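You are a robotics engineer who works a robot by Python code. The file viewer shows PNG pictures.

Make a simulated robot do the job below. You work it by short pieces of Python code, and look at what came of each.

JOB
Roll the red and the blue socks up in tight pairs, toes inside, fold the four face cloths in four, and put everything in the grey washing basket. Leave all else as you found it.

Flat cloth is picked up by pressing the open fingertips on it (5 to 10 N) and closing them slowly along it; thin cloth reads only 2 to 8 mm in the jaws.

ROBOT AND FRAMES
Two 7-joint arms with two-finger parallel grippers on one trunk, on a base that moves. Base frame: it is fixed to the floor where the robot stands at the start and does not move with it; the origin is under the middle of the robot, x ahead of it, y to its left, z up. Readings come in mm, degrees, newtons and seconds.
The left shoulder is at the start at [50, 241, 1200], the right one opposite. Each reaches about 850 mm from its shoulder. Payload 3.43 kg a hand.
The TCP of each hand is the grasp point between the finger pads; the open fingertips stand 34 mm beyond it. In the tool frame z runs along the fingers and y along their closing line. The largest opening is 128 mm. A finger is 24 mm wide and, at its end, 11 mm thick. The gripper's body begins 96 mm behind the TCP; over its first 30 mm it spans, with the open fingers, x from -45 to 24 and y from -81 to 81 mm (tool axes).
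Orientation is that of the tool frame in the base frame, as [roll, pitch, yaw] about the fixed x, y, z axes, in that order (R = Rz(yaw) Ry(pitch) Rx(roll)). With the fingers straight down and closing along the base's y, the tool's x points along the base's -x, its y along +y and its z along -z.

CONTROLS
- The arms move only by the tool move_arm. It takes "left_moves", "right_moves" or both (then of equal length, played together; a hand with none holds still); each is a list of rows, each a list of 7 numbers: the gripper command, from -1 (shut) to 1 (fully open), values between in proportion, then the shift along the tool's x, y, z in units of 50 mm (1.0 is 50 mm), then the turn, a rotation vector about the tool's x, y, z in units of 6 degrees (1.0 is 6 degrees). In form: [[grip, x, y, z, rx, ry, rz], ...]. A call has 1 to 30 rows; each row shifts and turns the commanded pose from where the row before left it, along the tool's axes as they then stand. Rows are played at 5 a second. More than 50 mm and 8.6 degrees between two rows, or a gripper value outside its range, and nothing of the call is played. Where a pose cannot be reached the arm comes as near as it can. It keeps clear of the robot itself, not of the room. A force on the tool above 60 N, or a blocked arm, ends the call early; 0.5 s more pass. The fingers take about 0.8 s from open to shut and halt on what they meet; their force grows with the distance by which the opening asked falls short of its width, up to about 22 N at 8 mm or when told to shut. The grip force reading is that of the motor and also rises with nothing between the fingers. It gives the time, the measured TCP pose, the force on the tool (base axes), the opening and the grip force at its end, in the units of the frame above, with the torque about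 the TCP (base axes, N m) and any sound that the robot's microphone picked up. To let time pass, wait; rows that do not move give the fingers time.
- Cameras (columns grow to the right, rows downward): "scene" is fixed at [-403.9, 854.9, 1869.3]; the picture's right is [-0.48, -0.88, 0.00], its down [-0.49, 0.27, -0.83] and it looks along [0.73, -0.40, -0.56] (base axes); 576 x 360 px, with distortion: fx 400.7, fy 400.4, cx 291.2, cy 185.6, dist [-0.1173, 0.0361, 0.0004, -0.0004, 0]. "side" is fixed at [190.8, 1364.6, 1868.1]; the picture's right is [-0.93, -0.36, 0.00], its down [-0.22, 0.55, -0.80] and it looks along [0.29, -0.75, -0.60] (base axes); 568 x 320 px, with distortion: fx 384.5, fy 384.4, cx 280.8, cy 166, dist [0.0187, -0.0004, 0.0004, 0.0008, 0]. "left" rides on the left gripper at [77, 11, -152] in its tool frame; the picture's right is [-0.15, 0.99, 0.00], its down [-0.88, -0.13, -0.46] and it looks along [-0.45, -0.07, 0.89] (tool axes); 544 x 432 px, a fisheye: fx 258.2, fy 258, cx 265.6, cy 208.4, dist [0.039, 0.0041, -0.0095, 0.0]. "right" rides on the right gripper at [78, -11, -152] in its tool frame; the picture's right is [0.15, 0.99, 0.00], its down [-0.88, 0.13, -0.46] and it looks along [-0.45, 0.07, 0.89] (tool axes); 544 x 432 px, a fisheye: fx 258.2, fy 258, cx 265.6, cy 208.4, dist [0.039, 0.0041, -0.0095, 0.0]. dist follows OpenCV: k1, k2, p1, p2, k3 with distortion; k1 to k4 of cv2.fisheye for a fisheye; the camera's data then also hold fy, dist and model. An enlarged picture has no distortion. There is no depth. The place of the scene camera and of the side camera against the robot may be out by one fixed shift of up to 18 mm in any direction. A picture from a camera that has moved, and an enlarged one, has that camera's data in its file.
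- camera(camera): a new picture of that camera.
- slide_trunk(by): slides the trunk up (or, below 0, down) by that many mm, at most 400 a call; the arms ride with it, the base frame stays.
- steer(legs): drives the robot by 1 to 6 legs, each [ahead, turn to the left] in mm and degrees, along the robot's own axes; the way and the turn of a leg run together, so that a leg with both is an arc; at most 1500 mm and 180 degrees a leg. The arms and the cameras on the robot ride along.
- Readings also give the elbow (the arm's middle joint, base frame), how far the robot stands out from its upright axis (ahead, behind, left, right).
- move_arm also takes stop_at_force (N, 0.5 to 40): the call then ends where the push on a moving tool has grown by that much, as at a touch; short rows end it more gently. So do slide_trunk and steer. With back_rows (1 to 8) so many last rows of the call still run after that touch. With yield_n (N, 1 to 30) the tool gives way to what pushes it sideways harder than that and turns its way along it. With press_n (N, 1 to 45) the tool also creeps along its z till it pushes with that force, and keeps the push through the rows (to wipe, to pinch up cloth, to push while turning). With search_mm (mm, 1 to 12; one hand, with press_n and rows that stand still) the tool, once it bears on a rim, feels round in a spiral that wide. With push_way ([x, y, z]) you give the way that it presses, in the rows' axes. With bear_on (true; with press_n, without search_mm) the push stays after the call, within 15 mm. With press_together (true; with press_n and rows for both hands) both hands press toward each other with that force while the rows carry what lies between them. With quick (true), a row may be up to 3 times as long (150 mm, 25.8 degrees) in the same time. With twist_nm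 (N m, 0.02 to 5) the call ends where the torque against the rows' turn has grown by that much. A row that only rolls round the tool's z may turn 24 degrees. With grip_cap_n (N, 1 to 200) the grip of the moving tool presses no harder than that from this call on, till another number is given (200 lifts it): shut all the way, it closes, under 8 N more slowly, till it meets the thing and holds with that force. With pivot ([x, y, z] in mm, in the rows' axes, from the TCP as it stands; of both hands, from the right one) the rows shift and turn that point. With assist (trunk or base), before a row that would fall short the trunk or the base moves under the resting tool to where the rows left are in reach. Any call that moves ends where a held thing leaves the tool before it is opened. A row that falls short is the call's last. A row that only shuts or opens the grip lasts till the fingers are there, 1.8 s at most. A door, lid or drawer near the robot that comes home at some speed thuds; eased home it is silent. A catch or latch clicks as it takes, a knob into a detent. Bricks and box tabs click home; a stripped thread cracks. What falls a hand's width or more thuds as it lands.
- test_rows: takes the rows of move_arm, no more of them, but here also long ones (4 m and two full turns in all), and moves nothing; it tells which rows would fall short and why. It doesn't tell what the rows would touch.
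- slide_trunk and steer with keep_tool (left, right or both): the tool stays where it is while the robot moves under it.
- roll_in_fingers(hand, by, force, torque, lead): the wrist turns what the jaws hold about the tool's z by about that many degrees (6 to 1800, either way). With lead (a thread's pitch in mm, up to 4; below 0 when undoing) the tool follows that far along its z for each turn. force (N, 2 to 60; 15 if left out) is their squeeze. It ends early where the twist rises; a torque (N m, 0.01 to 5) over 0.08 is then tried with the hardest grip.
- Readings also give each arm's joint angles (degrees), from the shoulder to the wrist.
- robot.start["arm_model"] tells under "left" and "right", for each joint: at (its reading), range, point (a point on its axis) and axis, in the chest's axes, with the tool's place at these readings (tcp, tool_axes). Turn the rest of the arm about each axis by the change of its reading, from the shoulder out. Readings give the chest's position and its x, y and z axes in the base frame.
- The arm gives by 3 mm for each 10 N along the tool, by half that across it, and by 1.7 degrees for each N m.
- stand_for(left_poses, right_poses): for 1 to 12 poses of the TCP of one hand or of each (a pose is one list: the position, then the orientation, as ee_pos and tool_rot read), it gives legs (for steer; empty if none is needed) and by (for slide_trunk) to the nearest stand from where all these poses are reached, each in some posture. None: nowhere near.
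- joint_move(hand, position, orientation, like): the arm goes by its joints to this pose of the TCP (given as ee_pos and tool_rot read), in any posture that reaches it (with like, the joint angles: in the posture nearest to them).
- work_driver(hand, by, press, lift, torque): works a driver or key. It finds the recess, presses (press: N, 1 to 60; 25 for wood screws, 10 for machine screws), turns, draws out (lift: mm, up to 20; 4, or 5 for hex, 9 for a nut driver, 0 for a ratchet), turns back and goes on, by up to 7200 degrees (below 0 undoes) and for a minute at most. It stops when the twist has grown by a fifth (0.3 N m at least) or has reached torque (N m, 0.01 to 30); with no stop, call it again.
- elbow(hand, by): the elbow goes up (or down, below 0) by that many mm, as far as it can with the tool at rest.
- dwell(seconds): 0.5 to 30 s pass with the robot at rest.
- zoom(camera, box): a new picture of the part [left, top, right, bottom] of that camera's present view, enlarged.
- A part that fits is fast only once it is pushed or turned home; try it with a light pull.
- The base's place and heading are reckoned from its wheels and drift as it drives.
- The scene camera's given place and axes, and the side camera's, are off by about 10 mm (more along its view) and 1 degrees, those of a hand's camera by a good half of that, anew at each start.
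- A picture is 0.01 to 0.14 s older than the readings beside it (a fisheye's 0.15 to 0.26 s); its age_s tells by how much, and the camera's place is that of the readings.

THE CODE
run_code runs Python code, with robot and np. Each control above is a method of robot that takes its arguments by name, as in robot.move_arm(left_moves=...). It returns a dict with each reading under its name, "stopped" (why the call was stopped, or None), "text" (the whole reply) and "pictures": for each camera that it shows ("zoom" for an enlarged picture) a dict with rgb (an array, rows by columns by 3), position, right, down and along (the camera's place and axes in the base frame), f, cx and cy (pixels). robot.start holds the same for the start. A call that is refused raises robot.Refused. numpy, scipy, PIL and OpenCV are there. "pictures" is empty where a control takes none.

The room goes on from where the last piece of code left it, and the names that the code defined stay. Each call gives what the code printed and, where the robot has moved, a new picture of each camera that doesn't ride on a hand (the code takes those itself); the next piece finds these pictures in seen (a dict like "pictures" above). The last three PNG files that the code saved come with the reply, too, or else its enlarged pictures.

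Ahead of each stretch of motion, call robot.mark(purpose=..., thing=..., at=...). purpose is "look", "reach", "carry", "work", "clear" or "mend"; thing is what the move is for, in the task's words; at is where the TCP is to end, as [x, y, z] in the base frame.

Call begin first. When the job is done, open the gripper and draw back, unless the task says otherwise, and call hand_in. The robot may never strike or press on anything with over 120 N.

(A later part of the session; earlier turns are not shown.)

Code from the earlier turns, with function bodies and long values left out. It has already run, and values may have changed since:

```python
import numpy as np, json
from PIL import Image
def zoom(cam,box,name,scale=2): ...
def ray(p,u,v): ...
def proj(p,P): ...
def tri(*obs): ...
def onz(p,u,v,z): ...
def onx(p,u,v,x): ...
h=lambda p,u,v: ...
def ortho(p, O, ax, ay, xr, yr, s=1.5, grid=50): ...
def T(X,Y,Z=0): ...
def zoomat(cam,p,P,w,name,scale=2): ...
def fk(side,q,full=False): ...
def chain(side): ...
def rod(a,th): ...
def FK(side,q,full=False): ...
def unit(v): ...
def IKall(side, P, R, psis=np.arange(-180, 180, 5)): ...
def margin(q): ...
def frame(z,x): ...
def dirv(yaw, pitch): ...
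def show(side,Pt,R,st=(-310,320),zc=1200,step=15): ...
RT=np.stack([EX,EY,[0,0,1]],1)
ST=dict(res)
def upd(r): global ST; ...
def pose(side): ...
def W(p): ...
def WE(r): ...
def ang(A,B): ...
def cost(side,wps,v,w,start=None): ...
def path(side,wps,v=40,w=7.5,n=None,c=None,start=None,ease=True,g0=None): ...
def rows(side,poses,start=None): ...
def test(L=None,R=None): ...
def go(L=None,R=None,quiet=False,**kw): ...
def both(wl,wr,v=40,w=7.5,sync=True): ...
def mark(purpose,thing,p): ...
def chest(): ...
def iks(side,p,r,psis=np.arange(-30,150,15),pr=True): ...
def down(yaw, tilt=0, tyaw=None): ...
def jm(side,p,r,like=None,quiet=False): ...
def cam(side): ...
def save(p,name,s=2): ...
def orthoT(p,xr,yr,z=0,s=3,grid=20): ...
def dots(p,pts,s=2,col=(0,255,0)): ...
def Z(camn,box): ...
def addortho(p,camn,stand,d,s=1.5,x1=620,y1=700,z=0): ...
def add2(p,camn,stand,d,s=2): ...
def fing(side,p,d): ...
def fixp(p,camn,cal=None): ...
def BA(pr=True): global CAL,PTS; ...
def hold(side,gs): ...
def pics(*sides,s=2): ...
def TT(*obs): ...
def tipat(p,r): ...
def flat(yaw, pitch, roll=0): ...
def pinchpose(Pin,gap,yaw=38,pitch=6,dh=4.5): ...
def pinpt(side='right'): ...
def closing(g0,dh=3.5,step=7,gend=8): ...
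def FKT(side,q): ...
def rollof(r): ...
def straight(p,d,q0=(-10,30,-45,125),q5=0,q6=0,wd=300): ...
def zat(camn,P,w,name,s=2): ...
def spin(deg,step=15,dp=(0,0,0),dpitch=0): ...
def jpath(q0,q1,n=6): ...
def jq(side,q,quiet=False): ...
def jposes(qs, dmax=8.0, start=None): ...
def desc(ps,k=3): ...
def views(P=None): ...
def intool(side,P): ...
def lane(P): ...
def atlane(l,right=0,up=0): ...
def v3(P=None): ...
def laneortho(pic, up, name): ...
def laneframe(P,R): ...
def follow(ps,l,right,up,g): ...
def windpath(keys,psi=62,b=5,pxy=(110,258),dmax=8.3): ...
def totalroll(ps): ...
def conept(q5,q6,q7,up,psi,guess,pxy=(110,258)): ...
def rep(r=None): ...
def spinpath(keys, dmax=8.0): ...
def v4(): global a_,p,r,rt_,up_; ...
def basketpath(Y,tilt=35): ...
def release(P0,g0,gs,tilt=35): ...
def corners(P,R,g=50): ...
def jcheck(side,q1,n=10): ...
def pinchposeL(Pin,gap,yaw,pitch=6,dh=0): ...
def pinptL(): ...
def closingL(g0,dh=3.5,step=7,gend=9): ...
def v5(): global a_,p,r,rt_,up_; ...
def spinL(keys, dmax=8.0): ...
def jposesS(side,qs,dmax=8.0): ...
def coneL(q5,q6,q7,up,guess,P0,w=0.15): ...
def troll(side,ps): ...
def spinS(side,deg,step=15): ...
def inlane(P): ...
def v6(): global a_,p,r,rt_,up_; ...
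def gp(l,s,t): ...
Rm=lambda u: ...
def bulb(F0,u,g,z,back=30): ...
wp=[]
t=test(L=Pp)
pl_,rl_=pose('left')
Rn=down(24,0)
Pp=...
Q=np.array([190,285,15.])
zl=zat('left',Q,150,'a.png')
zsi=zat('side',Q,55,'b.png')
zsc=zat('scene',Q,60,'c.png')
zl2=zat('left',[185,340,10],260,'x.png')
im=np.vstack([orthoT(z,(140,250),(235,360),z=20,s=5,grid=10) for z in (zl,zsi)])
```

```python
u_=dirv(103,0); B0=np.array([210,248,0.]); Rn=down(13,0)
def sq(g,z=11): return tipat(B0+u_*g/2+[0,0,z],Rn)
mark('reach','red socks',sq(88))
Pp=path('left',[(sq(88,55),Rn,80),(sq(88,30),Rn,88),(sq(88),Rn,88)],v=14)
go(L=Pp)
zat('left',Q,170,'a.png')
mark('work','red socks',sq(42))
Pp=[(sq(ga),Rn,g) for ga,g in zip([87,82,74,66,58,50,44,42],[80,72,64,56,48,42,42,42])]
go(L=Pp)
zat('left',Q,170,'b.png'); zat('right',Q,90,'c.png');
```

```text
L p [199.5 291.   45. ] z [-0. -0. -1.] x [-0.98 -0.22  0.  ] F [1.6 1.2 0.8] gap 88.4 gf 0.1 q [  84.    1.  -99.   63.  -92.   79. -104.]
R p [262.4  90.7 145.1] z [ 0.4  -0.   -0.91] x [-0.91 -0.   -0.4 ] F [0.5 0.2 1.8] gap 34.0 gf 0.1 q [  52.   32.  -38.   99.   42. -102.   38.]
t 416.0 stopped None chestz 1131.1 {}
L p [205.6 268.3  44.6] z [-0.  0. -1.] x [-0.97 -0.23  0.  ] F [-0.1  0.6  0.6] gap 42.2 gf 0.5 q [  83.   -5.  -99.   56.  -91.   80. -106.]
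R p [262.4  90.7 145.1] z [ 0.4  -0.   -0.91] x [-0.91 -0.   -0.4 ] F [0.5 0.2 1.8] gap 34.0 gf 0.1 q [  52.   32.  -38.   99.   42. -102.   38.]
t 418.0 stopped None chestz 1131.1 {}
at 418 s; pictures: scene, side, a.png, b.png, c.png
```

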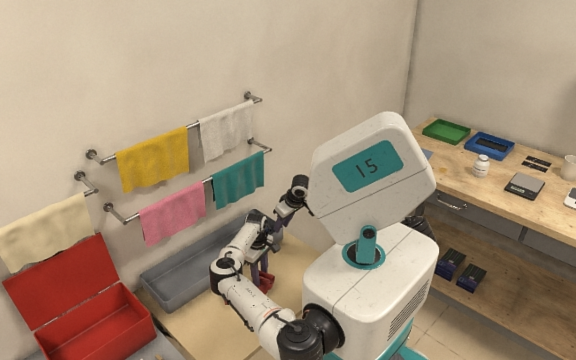

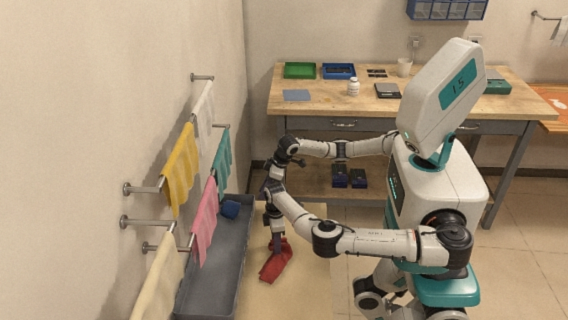

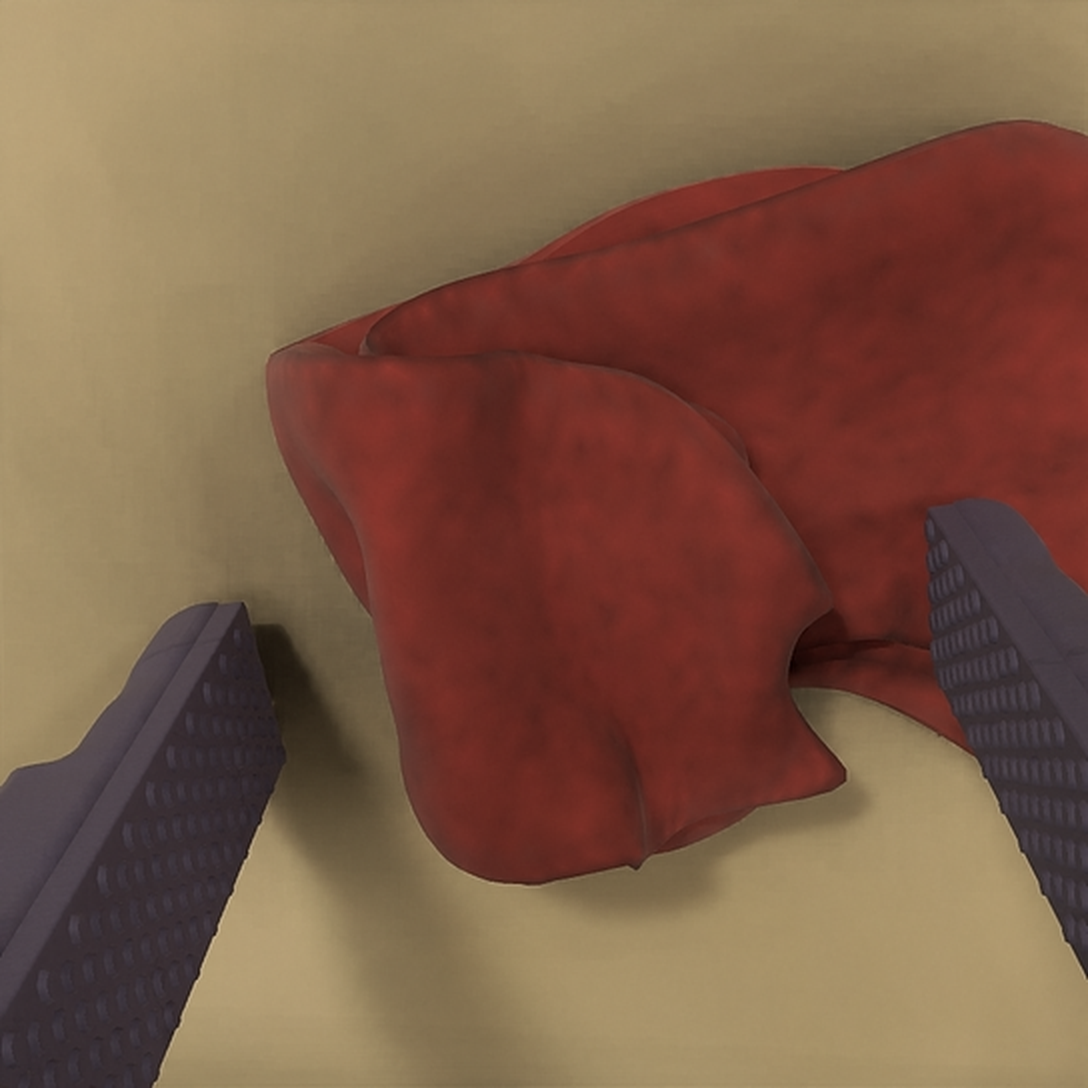

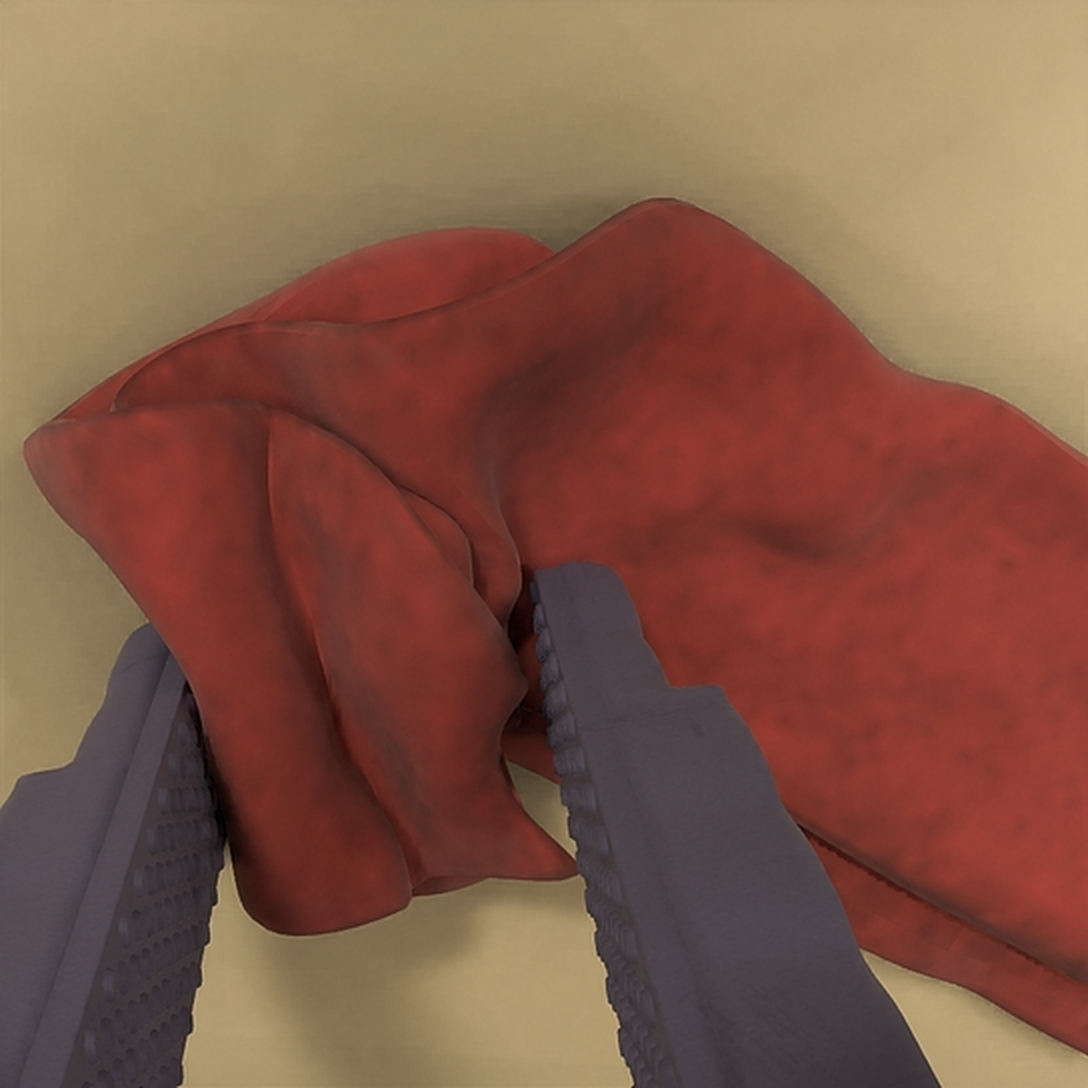

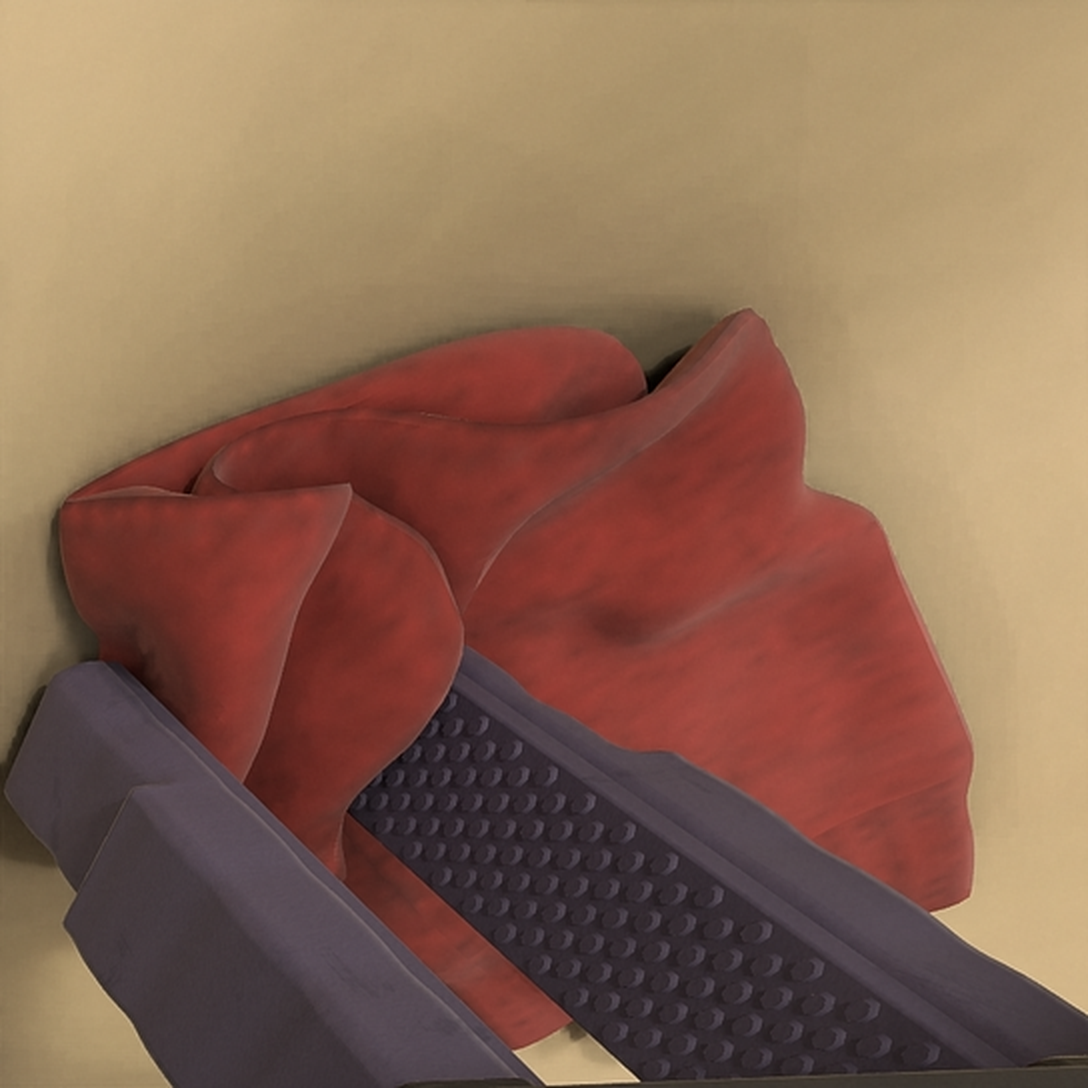

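```python
mark('mend','red socks',sq(50,60))
Pp=[(sq(42,13),Rn,48),(sq(48,20),Rn,54),(sq(52,34),Rn,54),(sq(54,52),Rn,46),(sq(54,62),Rn,40)]
go(L=Pp)
Q=np.array([200,275,15.]); zl=zat('left',Q,150,'a.png'); zsi=zat('side',Q,55,'b.png'); zr=zat('right',Q,80,'c.png')
```

```text
L p [203.5 274.1  96. ] z [ 0.  0. -1.] x [-0.97 -0.22 -0.  ] F [ 1.1  0.4 -0.9] gap 40.1 gf 0.1 q [  88.   -2.  -96.   61.  -89.   84. -104.]
R p [262.4  90.5 145. ] z [ 0.4  -0.01 -0.91] x [-0.91 -0.   -0.4 ] F [0.4 0.1 1.8] gap 34.0 gf 0.1 q [  52.   32.  -38.   99.   42. -102.   38.]
t 419.5 stopped None chestz 1131.1 {}
at 419 s; pictures: scene, side, a.png, b.png, c.png
```

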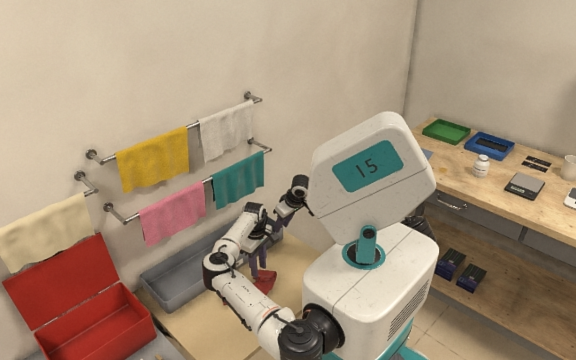

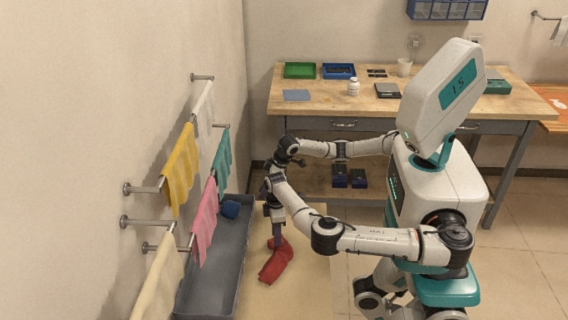

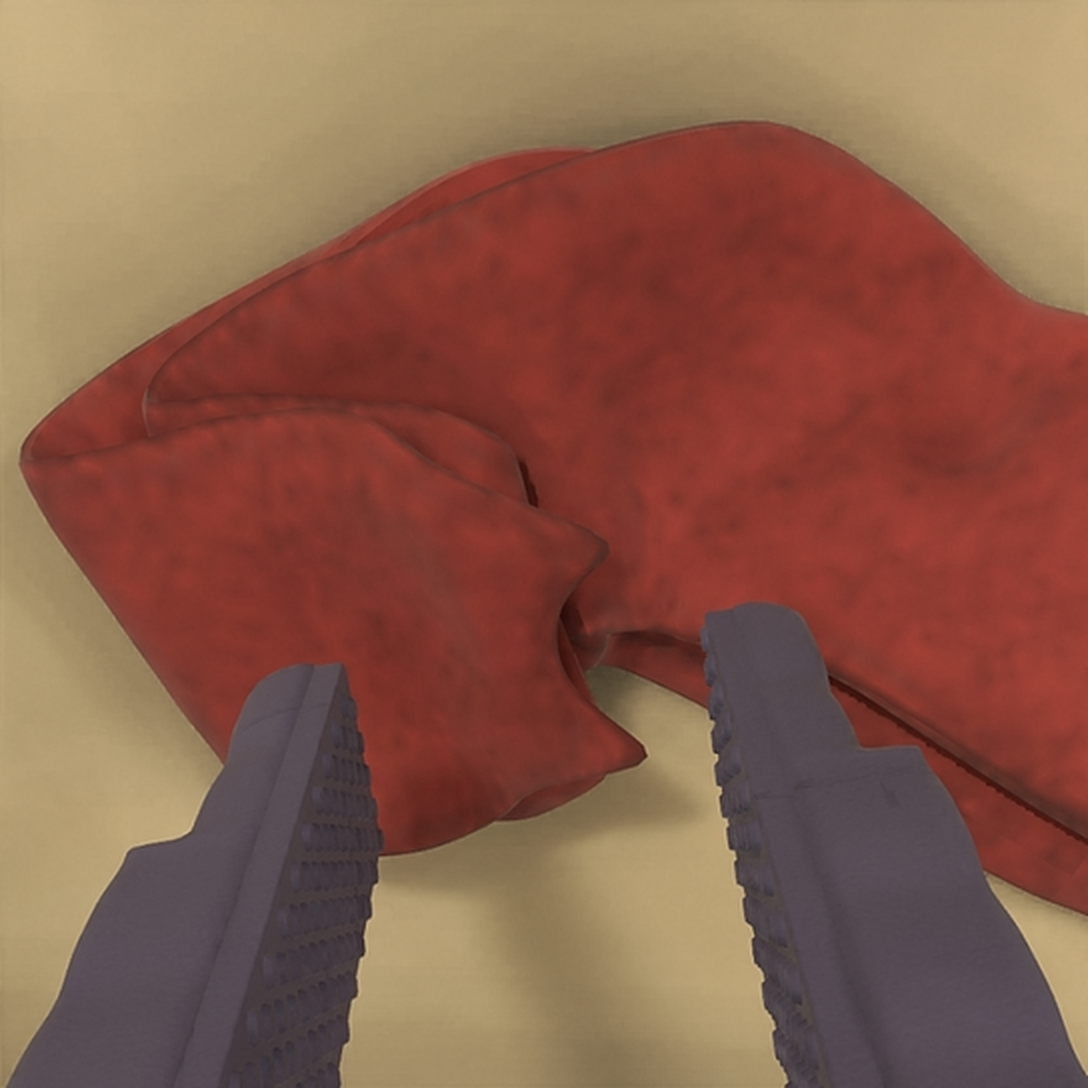

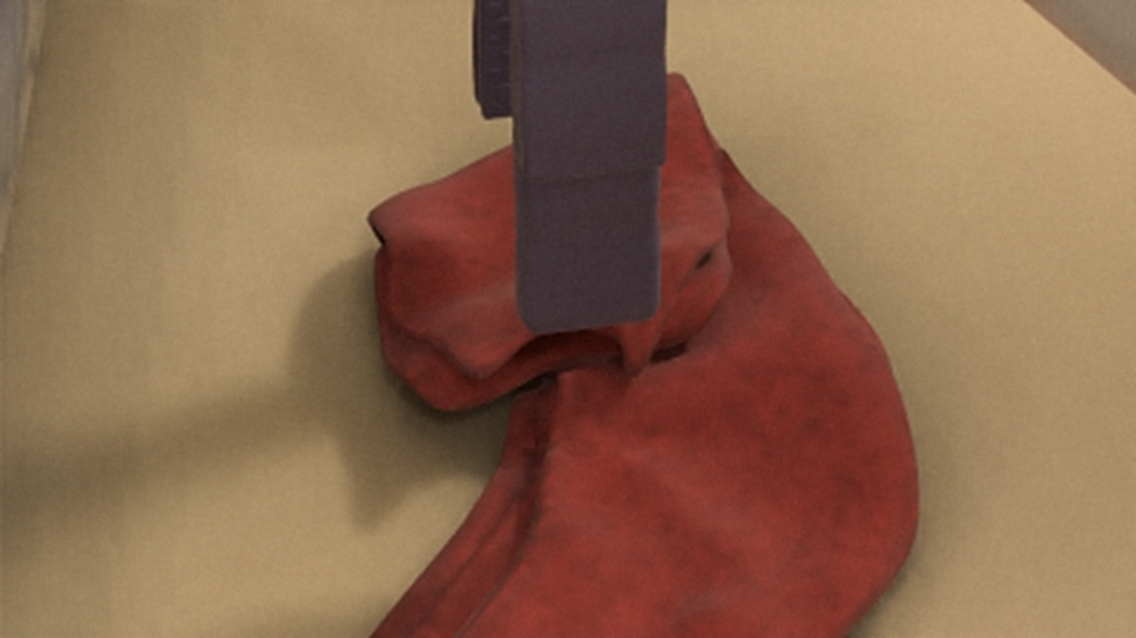

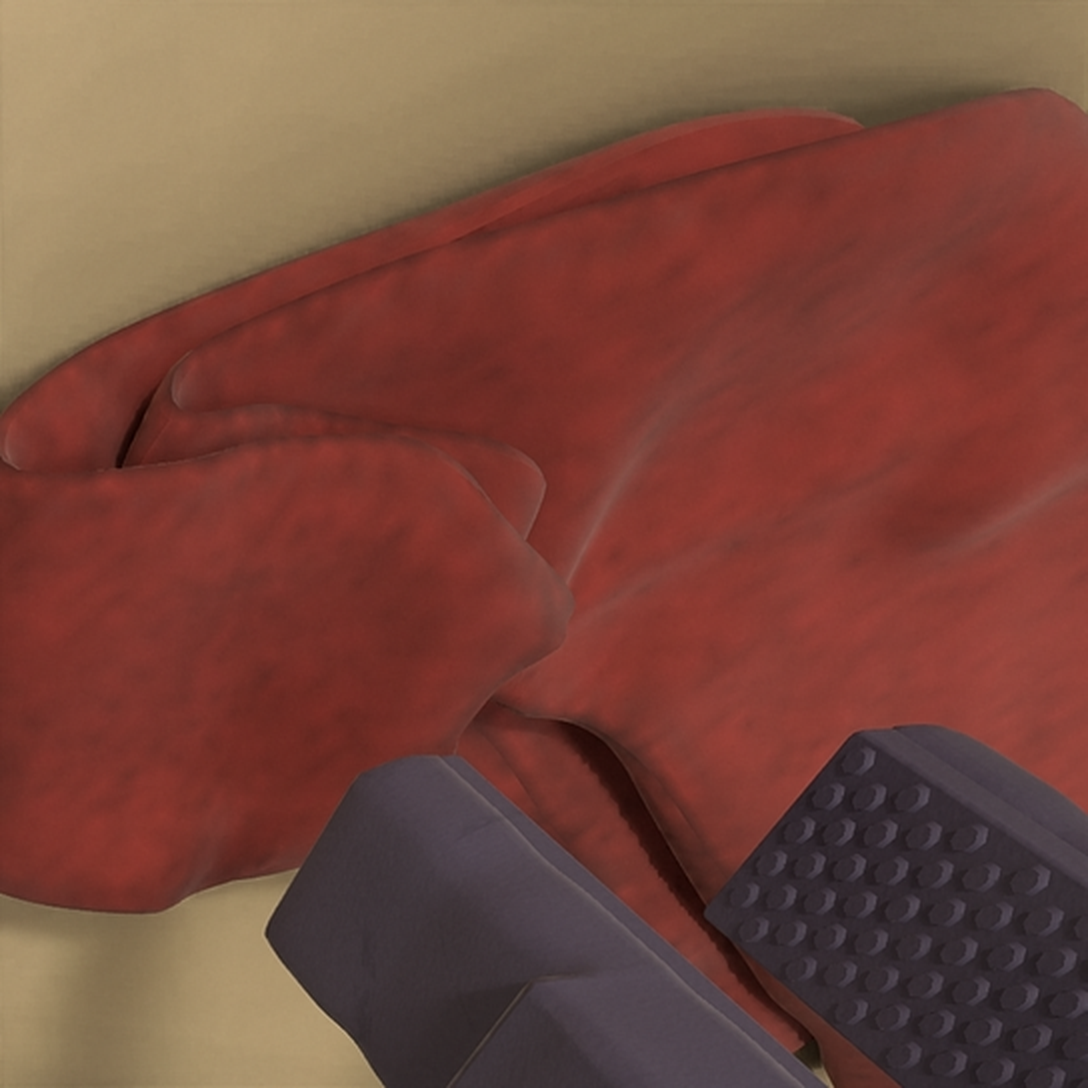

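```python
im=np.hstack([orthoT(z,(150,250),(220,330),z=15,s=6,grid=10) for z in (zl,zsi)]); Image.fromarray(im).save('a.png')
print(TT((zl,605,548),(zsi,634,372),(zr,572,610)), TT((zl,644,758),(zsi,480,376)), TT((zl,530,480),(zr,545,475)), TT((zl,575,795),(zsi,430,408)))
for sd,R_,P_ in (('right',flat(90,0,0),[170,278,320]),('right',flat(90,0,180),[170,278,320]),('left',flat(-90,0,0),[170,354,320]),('left',flat(-90,0,180),[170,354,320])):
    iks(sd,P_,R_,[30,60,90])
```

```text
(array([192.2, 285.1,  19.1]), [2.6, 2.8, 1.8]) (array([219.8, 291.7,  22.6]), [2.4, 2.4]) (array([182.7, 271.7,  17.7]), [2.5, 2.5]) (array([231.5, 284.2,   6.2]), [4.5, 4.5])
right [170 278 320]
    30 [ 38.  26. -18.  97. 114. -70. 127.] elb [-70. -52. 165.] m 45
    30 [ 38.  26. -18.  97. -66.  70. -53.] elb [-70. -52. 165.] m 45
    60 [ 52.  44. -47.  97. 142. -52. 111.] elb [ -65. -130.  245.] m 22
    60 [ 52.  44. -47.  97. -38.  52. -69.] elb [ -65. -130.  245.] m 47
    90 [ 83.  52. -91.  97.   1.  45. -98.] elb [ -53. -157.  352.] m 47
right [170 278 320]
    30 [ 38.  26. -18.  97. 114. -70. -53.] elb [-70. -52. 165.] m 45
    30 [ 38.  26. -18.  97. -66.  70. 127.] elb [-70. -52. 165.] m 45
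    60 [ 52.  44. -47.  97. 142. -52. -69.] elb [ -65. -130.  245.] m 22
    60 [ 52.  44. -47.  97. -38.  52. 111.] elb [ -65. -130.  245.] m 47
    90 [ 83.  52. -91.  97.   1.  45.  82.] elb [ -53. -157.  352.] m 47
left [170 354 320]
    30 [ 38.  25. -19.  97. 114. -70. 126.] elb [-71. 683. 165.] m 45
    30 [ 38.  25. -19.  97. -66.  70. -54.] elb [-71. 683. 165.] m 45
    60 [ 53.  43. -48.  97. 142. -52. 111.] elb [-66. 760. 245.] m 22
    60 [ 53.  43. -48.  97. -38.  52. -69.] elb [-66. 760. 245.] m 47
    90 [ 83.  51. -91.  97.   1.  45. -98.] elb [-54. 788. 352.] m 47
left [170 354 320]
    30 [ 38.  25. -19.  97. 114. -70. -54.] elb [-71. 683. 165.] m 45
    30 [ 38.  25. -19.  97. -66.  70. 126.] elb [-71. 683. 165.] m 45
    60 [ 53.  43. -48.  97. 142. -52. -69.] elb [-66. 760. 245.] m 22
    60 [ 53.  43. -48.  97. -38.  52. 111.] elb [-66. 760. 245.] m 47
    90 [ 83.  51. -91.  97.   1.  45.  82.] elb [-54. 788. 352.] m 47
at 419 s; pictures: a.png
```

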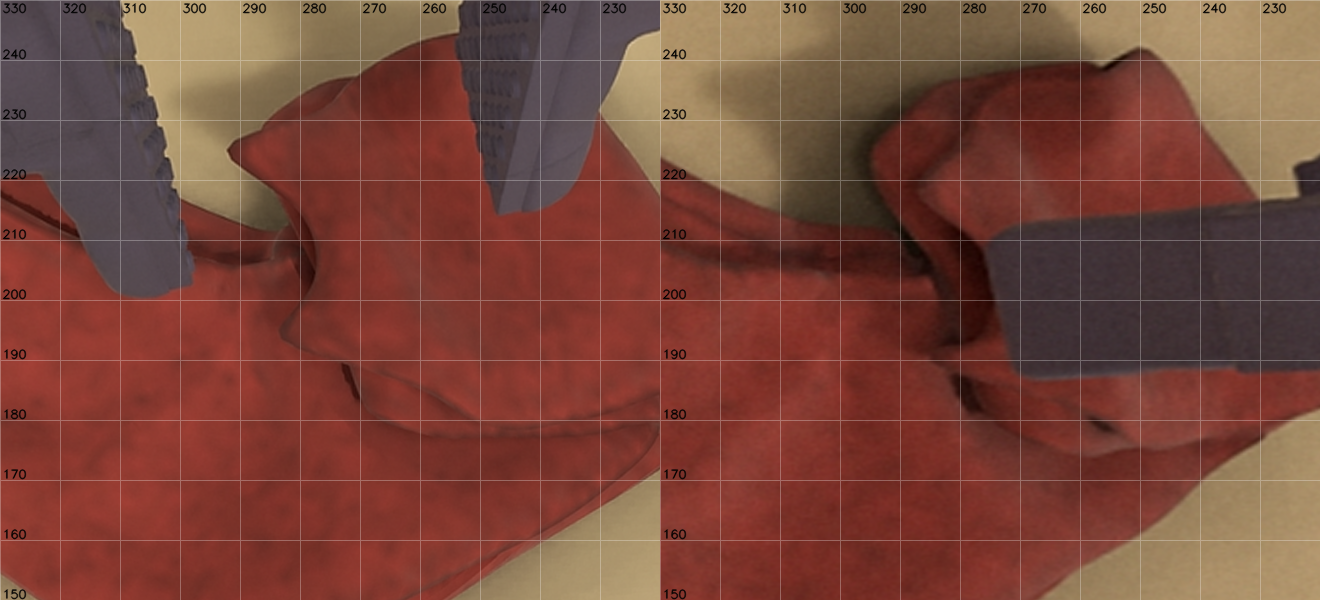

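```python
u_=dirv(98,0); B0=np.array([230,259,0.]); Rn=down(8,6,278)
def sq(g,z): return tipat(B0+u_*g/2+[0,0,z],Rn)
mark('reach','red socks',sq(40,9))
go(L=path('left',[(sq(40,35),Rn,40),(sq(40,9),Rn,40)],v=14),quiet=True)
zat('left',Q,150,'a.png')
mark('work','red socks',sq(5,11))
go(L=[(sq(ga,9+(40-ga)*0.06),Rn,g) for ga,g in zip([40,37,31,25,19,13,8,6,6],[33,27,21,15,9,0,0,0,0])])
zat('left',Q,150,'b.png'); zat('side',Q,55,'c.png');
```

```text
L p [228.8 266.1  44.8] z [ 0.02 -0.11 -0.99] x [-0.99 -0.14 -0.01] F [0.9 1.4 2.3] gap 4.8 gf 21.5 q [  82.   -2.  -96.   54.  -91.   75. -116.]
R p [262.3  90.8 145.2] z [ 0.4  -0.   -0.91] x [-0.91 -0.   -0.4 ] F [ 0.1 -0.   1.8] gap 34.0 gf 0.1 q [  52.   32.  -38.   99.   42. -102.   38.]
t 423.1 stopped None chestz 1131.1 {}
at 423 s; pictures: scene, side, a.png, b.png, c.png
```

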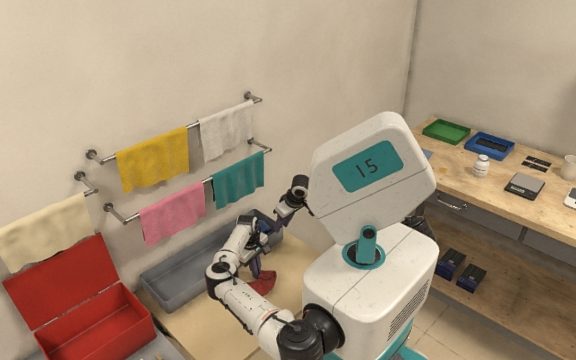

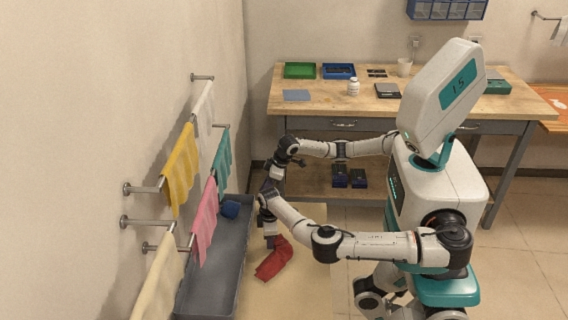

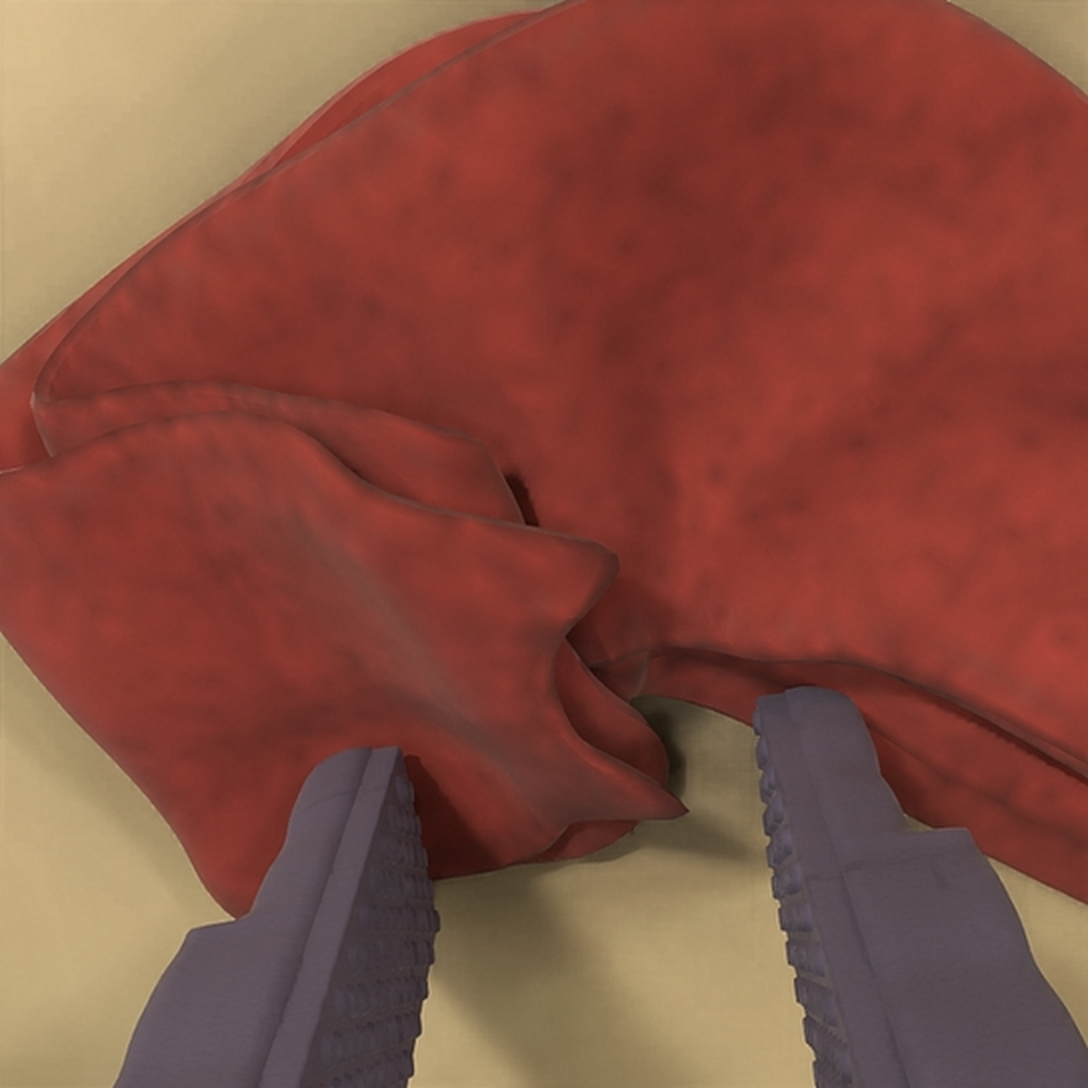

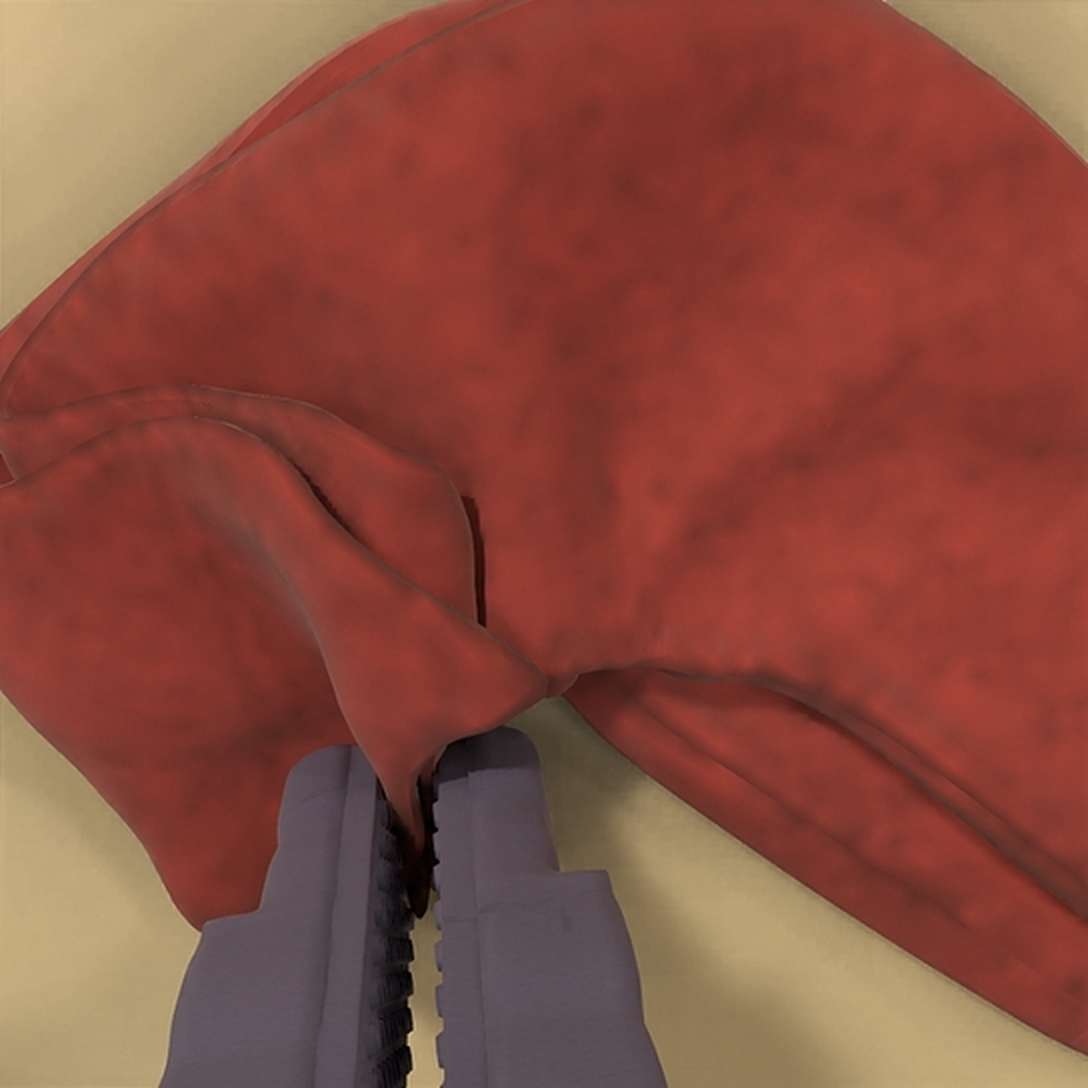

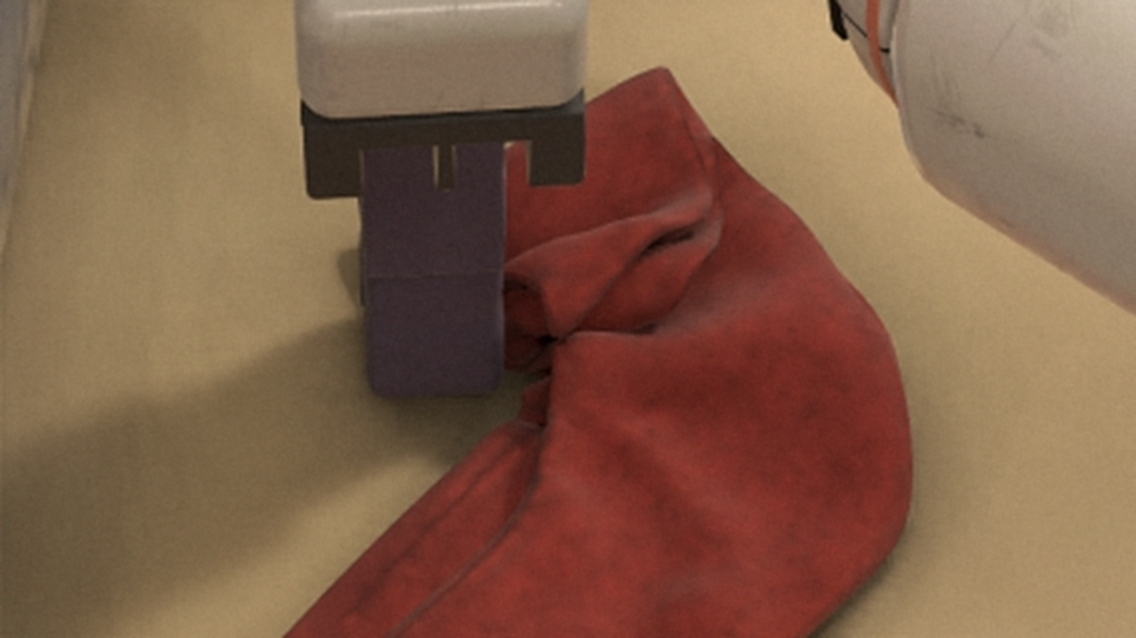

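```python
Rh=down(90,28,-35); Ph=tipat([175,330,320],Rh)
iks('left',Ph,Rh,[40,60,80,100])
mark('carry','red socks',Ph)
pl_,rl_=pose('left'); Rm_=down(38,12,-35)
Pp=path('left',[(pl_+[0,-3,30],rl_,0),(tipat([212,290,150],Rm_),Rm_,0)],v=24)
go(L=Pp)
Q=np.array([200,290,90.]); zat('left',Q+[0,0,50],170,'a.png'); zat('side',Q,100,'b.png'); zat('right',Q,190,'c.png');
```

```text
left [161.92 339.16 350.02]
    80 [  93.   22.  -59.  103.   80. -101.  168.] elb [ 32. 657. 403.] m 4
    80 [  93.   22.  -59.  103. -100.  101.  -12.] elb [ 32. 657. 403.] m 14
    100 [109.  27. -78. 103.  92. -85. 169.] elb [  6. 683. 473.] m 3
    100 [109.  27. -78. 103. -88.  85. -11.] elb [  6. 683. 473.] m 30
L p [206.8 293.6 181.4] z [ 0.17 -0.12 -0.98] x [-0.78 -0.62 -0.06] F [0.2 0.4 1. ] gap 4.8 gf 21.8 q [ 96.  11. -91.  81. -91.  81. -71.]
R p [262.5  90.6 145. ] z [ 0.4  -0.01 -0.91] x [-0.91 -0.   -0.4 ] F [0.2 0.  1.9] gap 34.0 gf 0.0 q [  52.   32.  -38.   99.   42. -102.   38.]
t 425.2 stopped None chestz 1131.1 {}
at 425 s; pictures: scene, side, a.png, b.png, c.png
```

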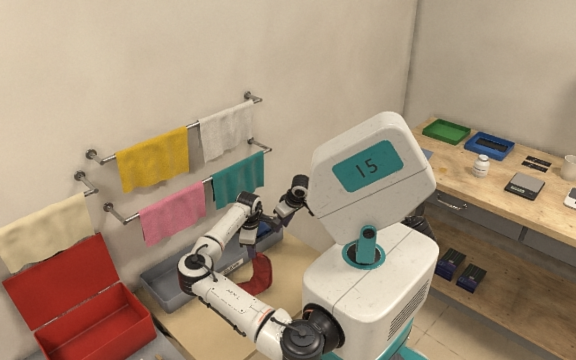

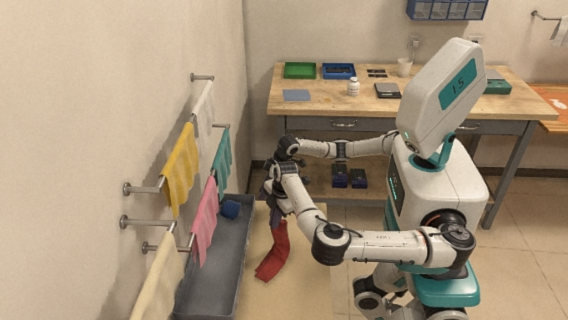

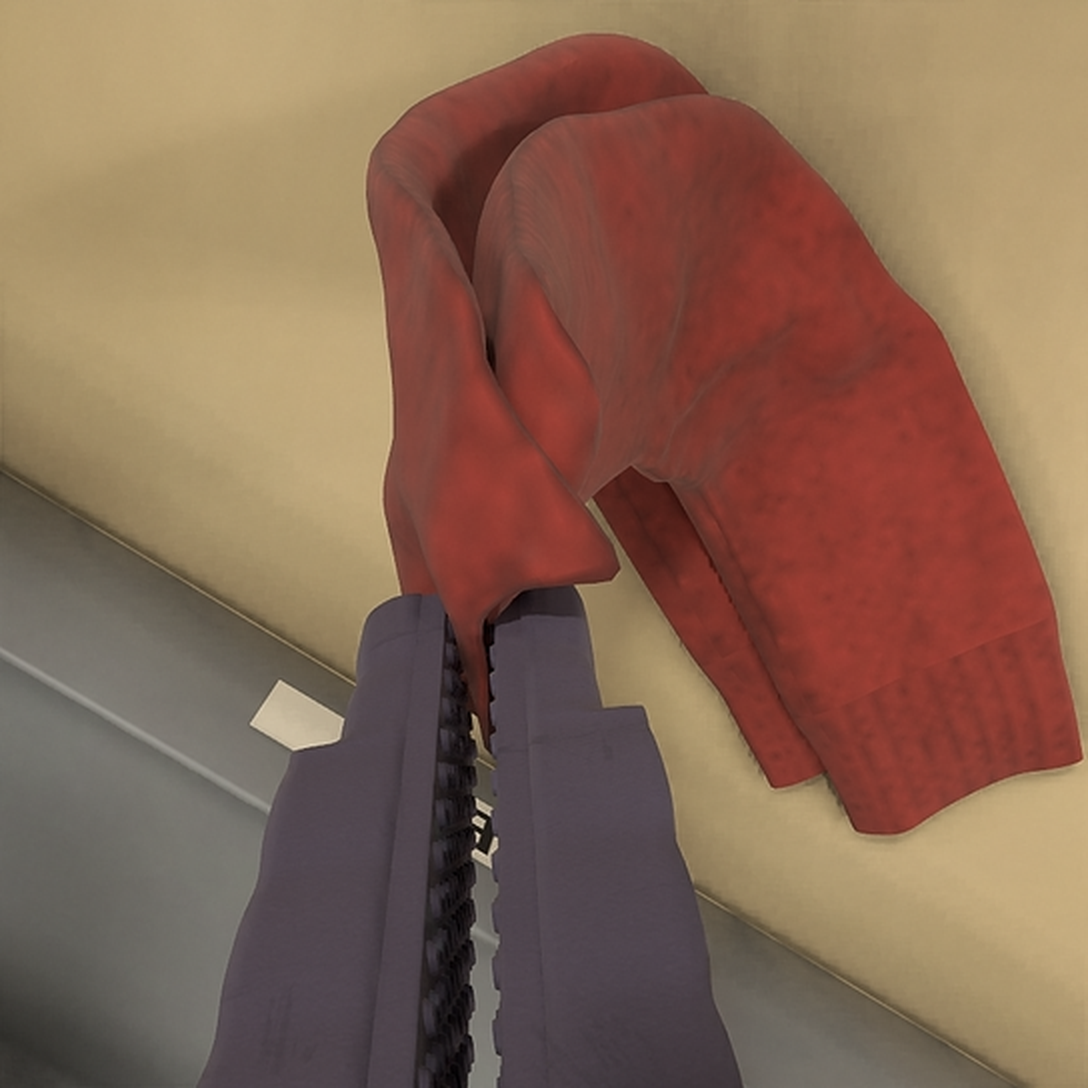

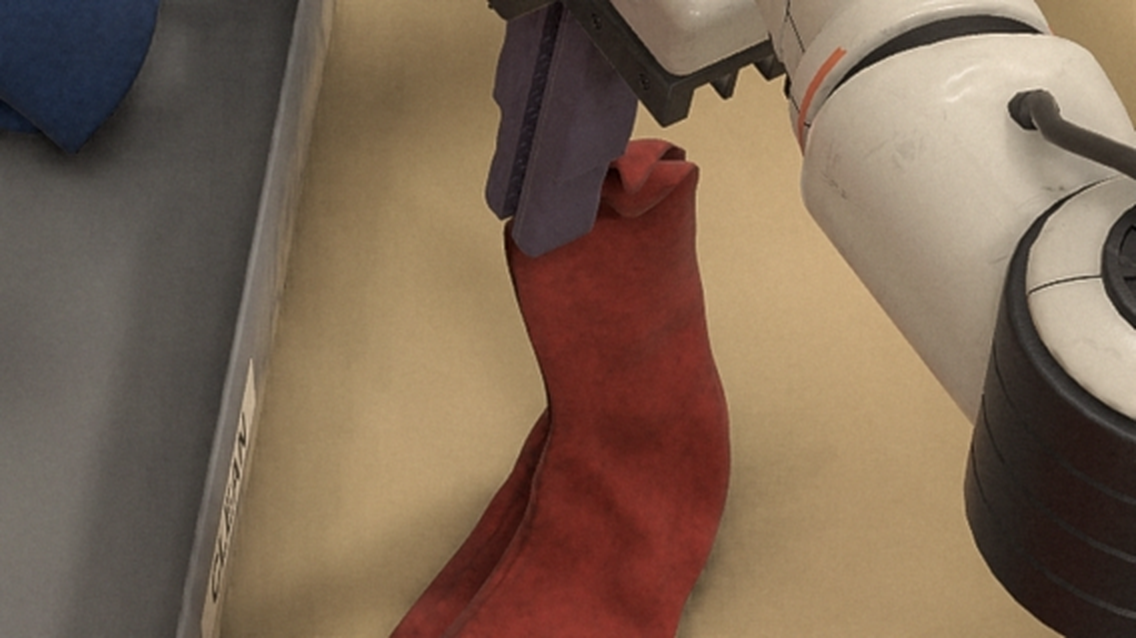

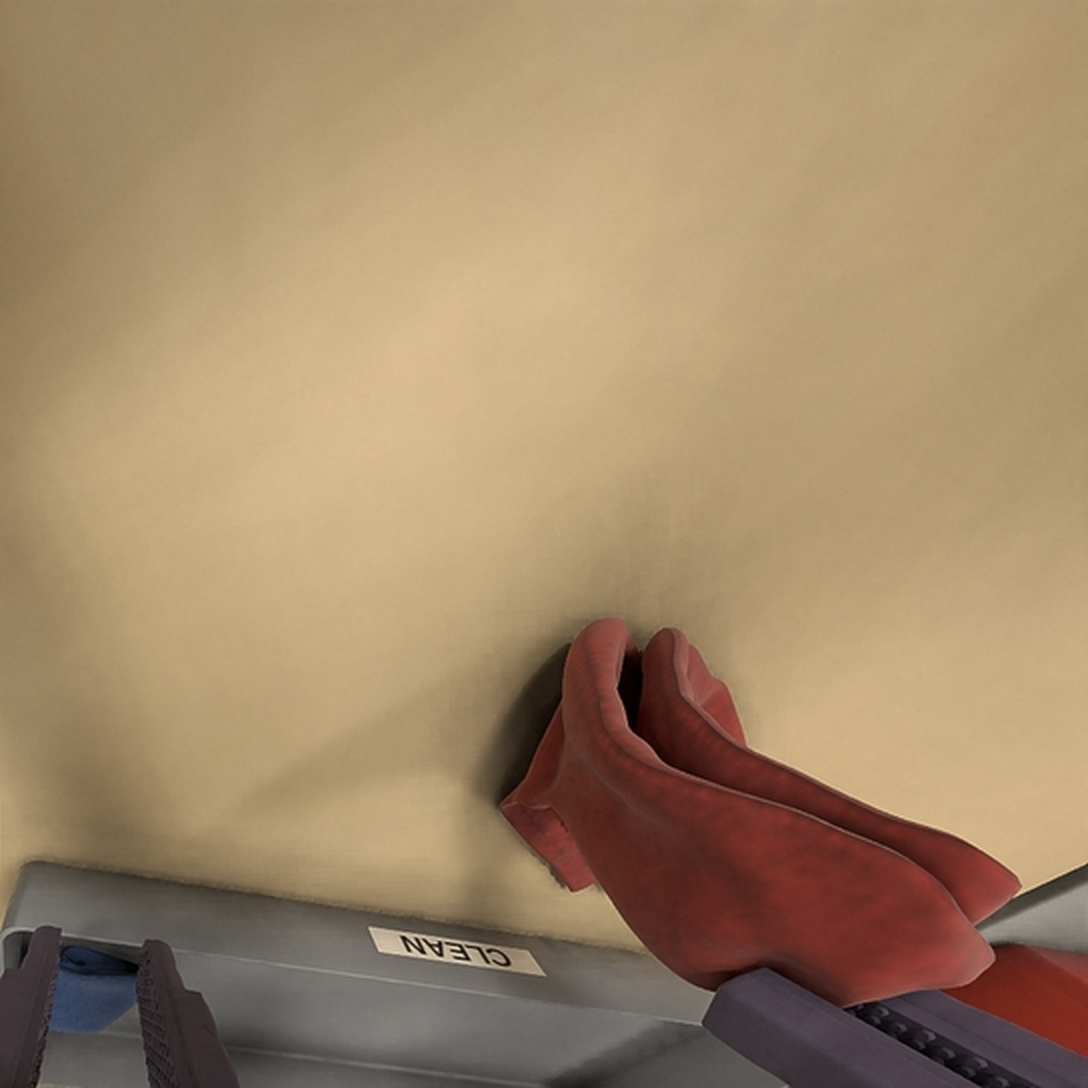

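```python
RA=flat(90,0,0); Ppr=tipat([175,240,322],RA)
def qfor(side,P,R_,psi,sgn):
    c,A=chest(); so=IKall(side,A.T@(np.array(P,float)-c),A.T@R_,[psi]); return [s[1] for s in so if s[1][5]*sgn>0][0]
qR=qfor('right',Ppr,RA,45,-1); print(qR.round())
Rp_=jposesS('right',[np.array(ST['right_joint angles']),qR]); Rp_[-1]=(Ppr,RA,34)
print(len(Rp_),max(corners(a,b)[:,0].max() for a,b,c in Rp_),min(corners(a,b)[:,2].min() for a,b,c in Rp_),[round(corners(a,b)[:,1].max()) for a,b,c in Rp_])
Rp_=[(a,b,34+16*(i+1)/len(Rp_)) for i,(a,b,c) in enumerate(Rp_)]
Lp=path('left',[(tipat([195,330,250],down(65,20,-35)),down(65,20,-35),0),(Ph,Rh,0)],n=min(len(Rp_),14)); Lp+=[Lp[-1]]*(len(Rp_)-len(Lp))
t=test(L=Lp,R=Rp_)
```

```text
[ 42.  43. -27.  93. 135. -68. 115.]
17 279.6380149360395 89.99800737046175 [173, 179, 184, 198, 212, 224, 235, 244, 251, 256, 259, 260, 260, 258, 254, 248, 240]
test 17 rows: every row is in reach
at 425 s; pictures: scene, side
```

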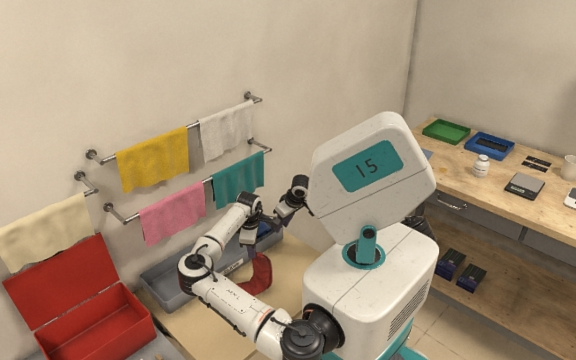

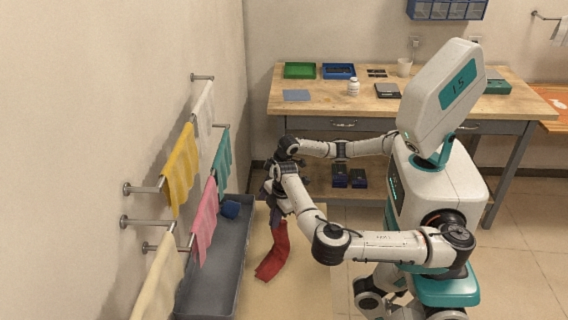

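```python
Ph=tipat([175,342,320],Rh)
Lp=path('left',[(tipat([195,340,250],down(65,20,-35)),down(65,20,-35),0),(Ph,Rh,0)],n=14); Lp+=[Lp[-1]]*(len(Rp_)-len(Lp))
mark('carry','red socks',Ph); go(L=Lp,R=Rp_)
def sideview(pic,X,yr,zr,s=4):  # seen from the robot: up = Z, left = +Y
    return ortho(pic,W([X,0,0]),RT@np.array([0,0,1.]),RT@np.array([0,1.,0]),zr,yr,s=s,grid=10)
def endview(pic,Y,xr,zr,s=4):  # up = Z, left = -X (as seen from the right hand)
    return ortho(pic,W([0,Y,0]),RT@np.array([0,0,1.]),RT@np.array([-1.,0,0]),zr,(-xr[1],-xr[0]),s=s,grid=10)
Q=np.array([175,325,290.]); zr=zat('right',Q+[0,0,10],200,'a.png'); zl=zat('left',Q+[0,0,25],190,'b.png'); zsc=zat('scene',[175,325,200],150,'x.png')
Image.fromarray(sideview(zsc,175,(240,420),(20,350),3)).save('c.png')
```

```text
Traceback (most recent call last):
  File "code181", line 3, in <module>
    mark('carry','red socks',Ph); go(L=Lp,R=Rp_)
                                  ~~^^^^^^^^^^^^
  File "code11", line 51, in go
    r=upd(robot.move_arm(**k))
          ~~~~~~~~~~~~~~^^^^^
Refused: row 17 steps farther than a row can; nothing moved
at 425 s; pictures: scene, side
```

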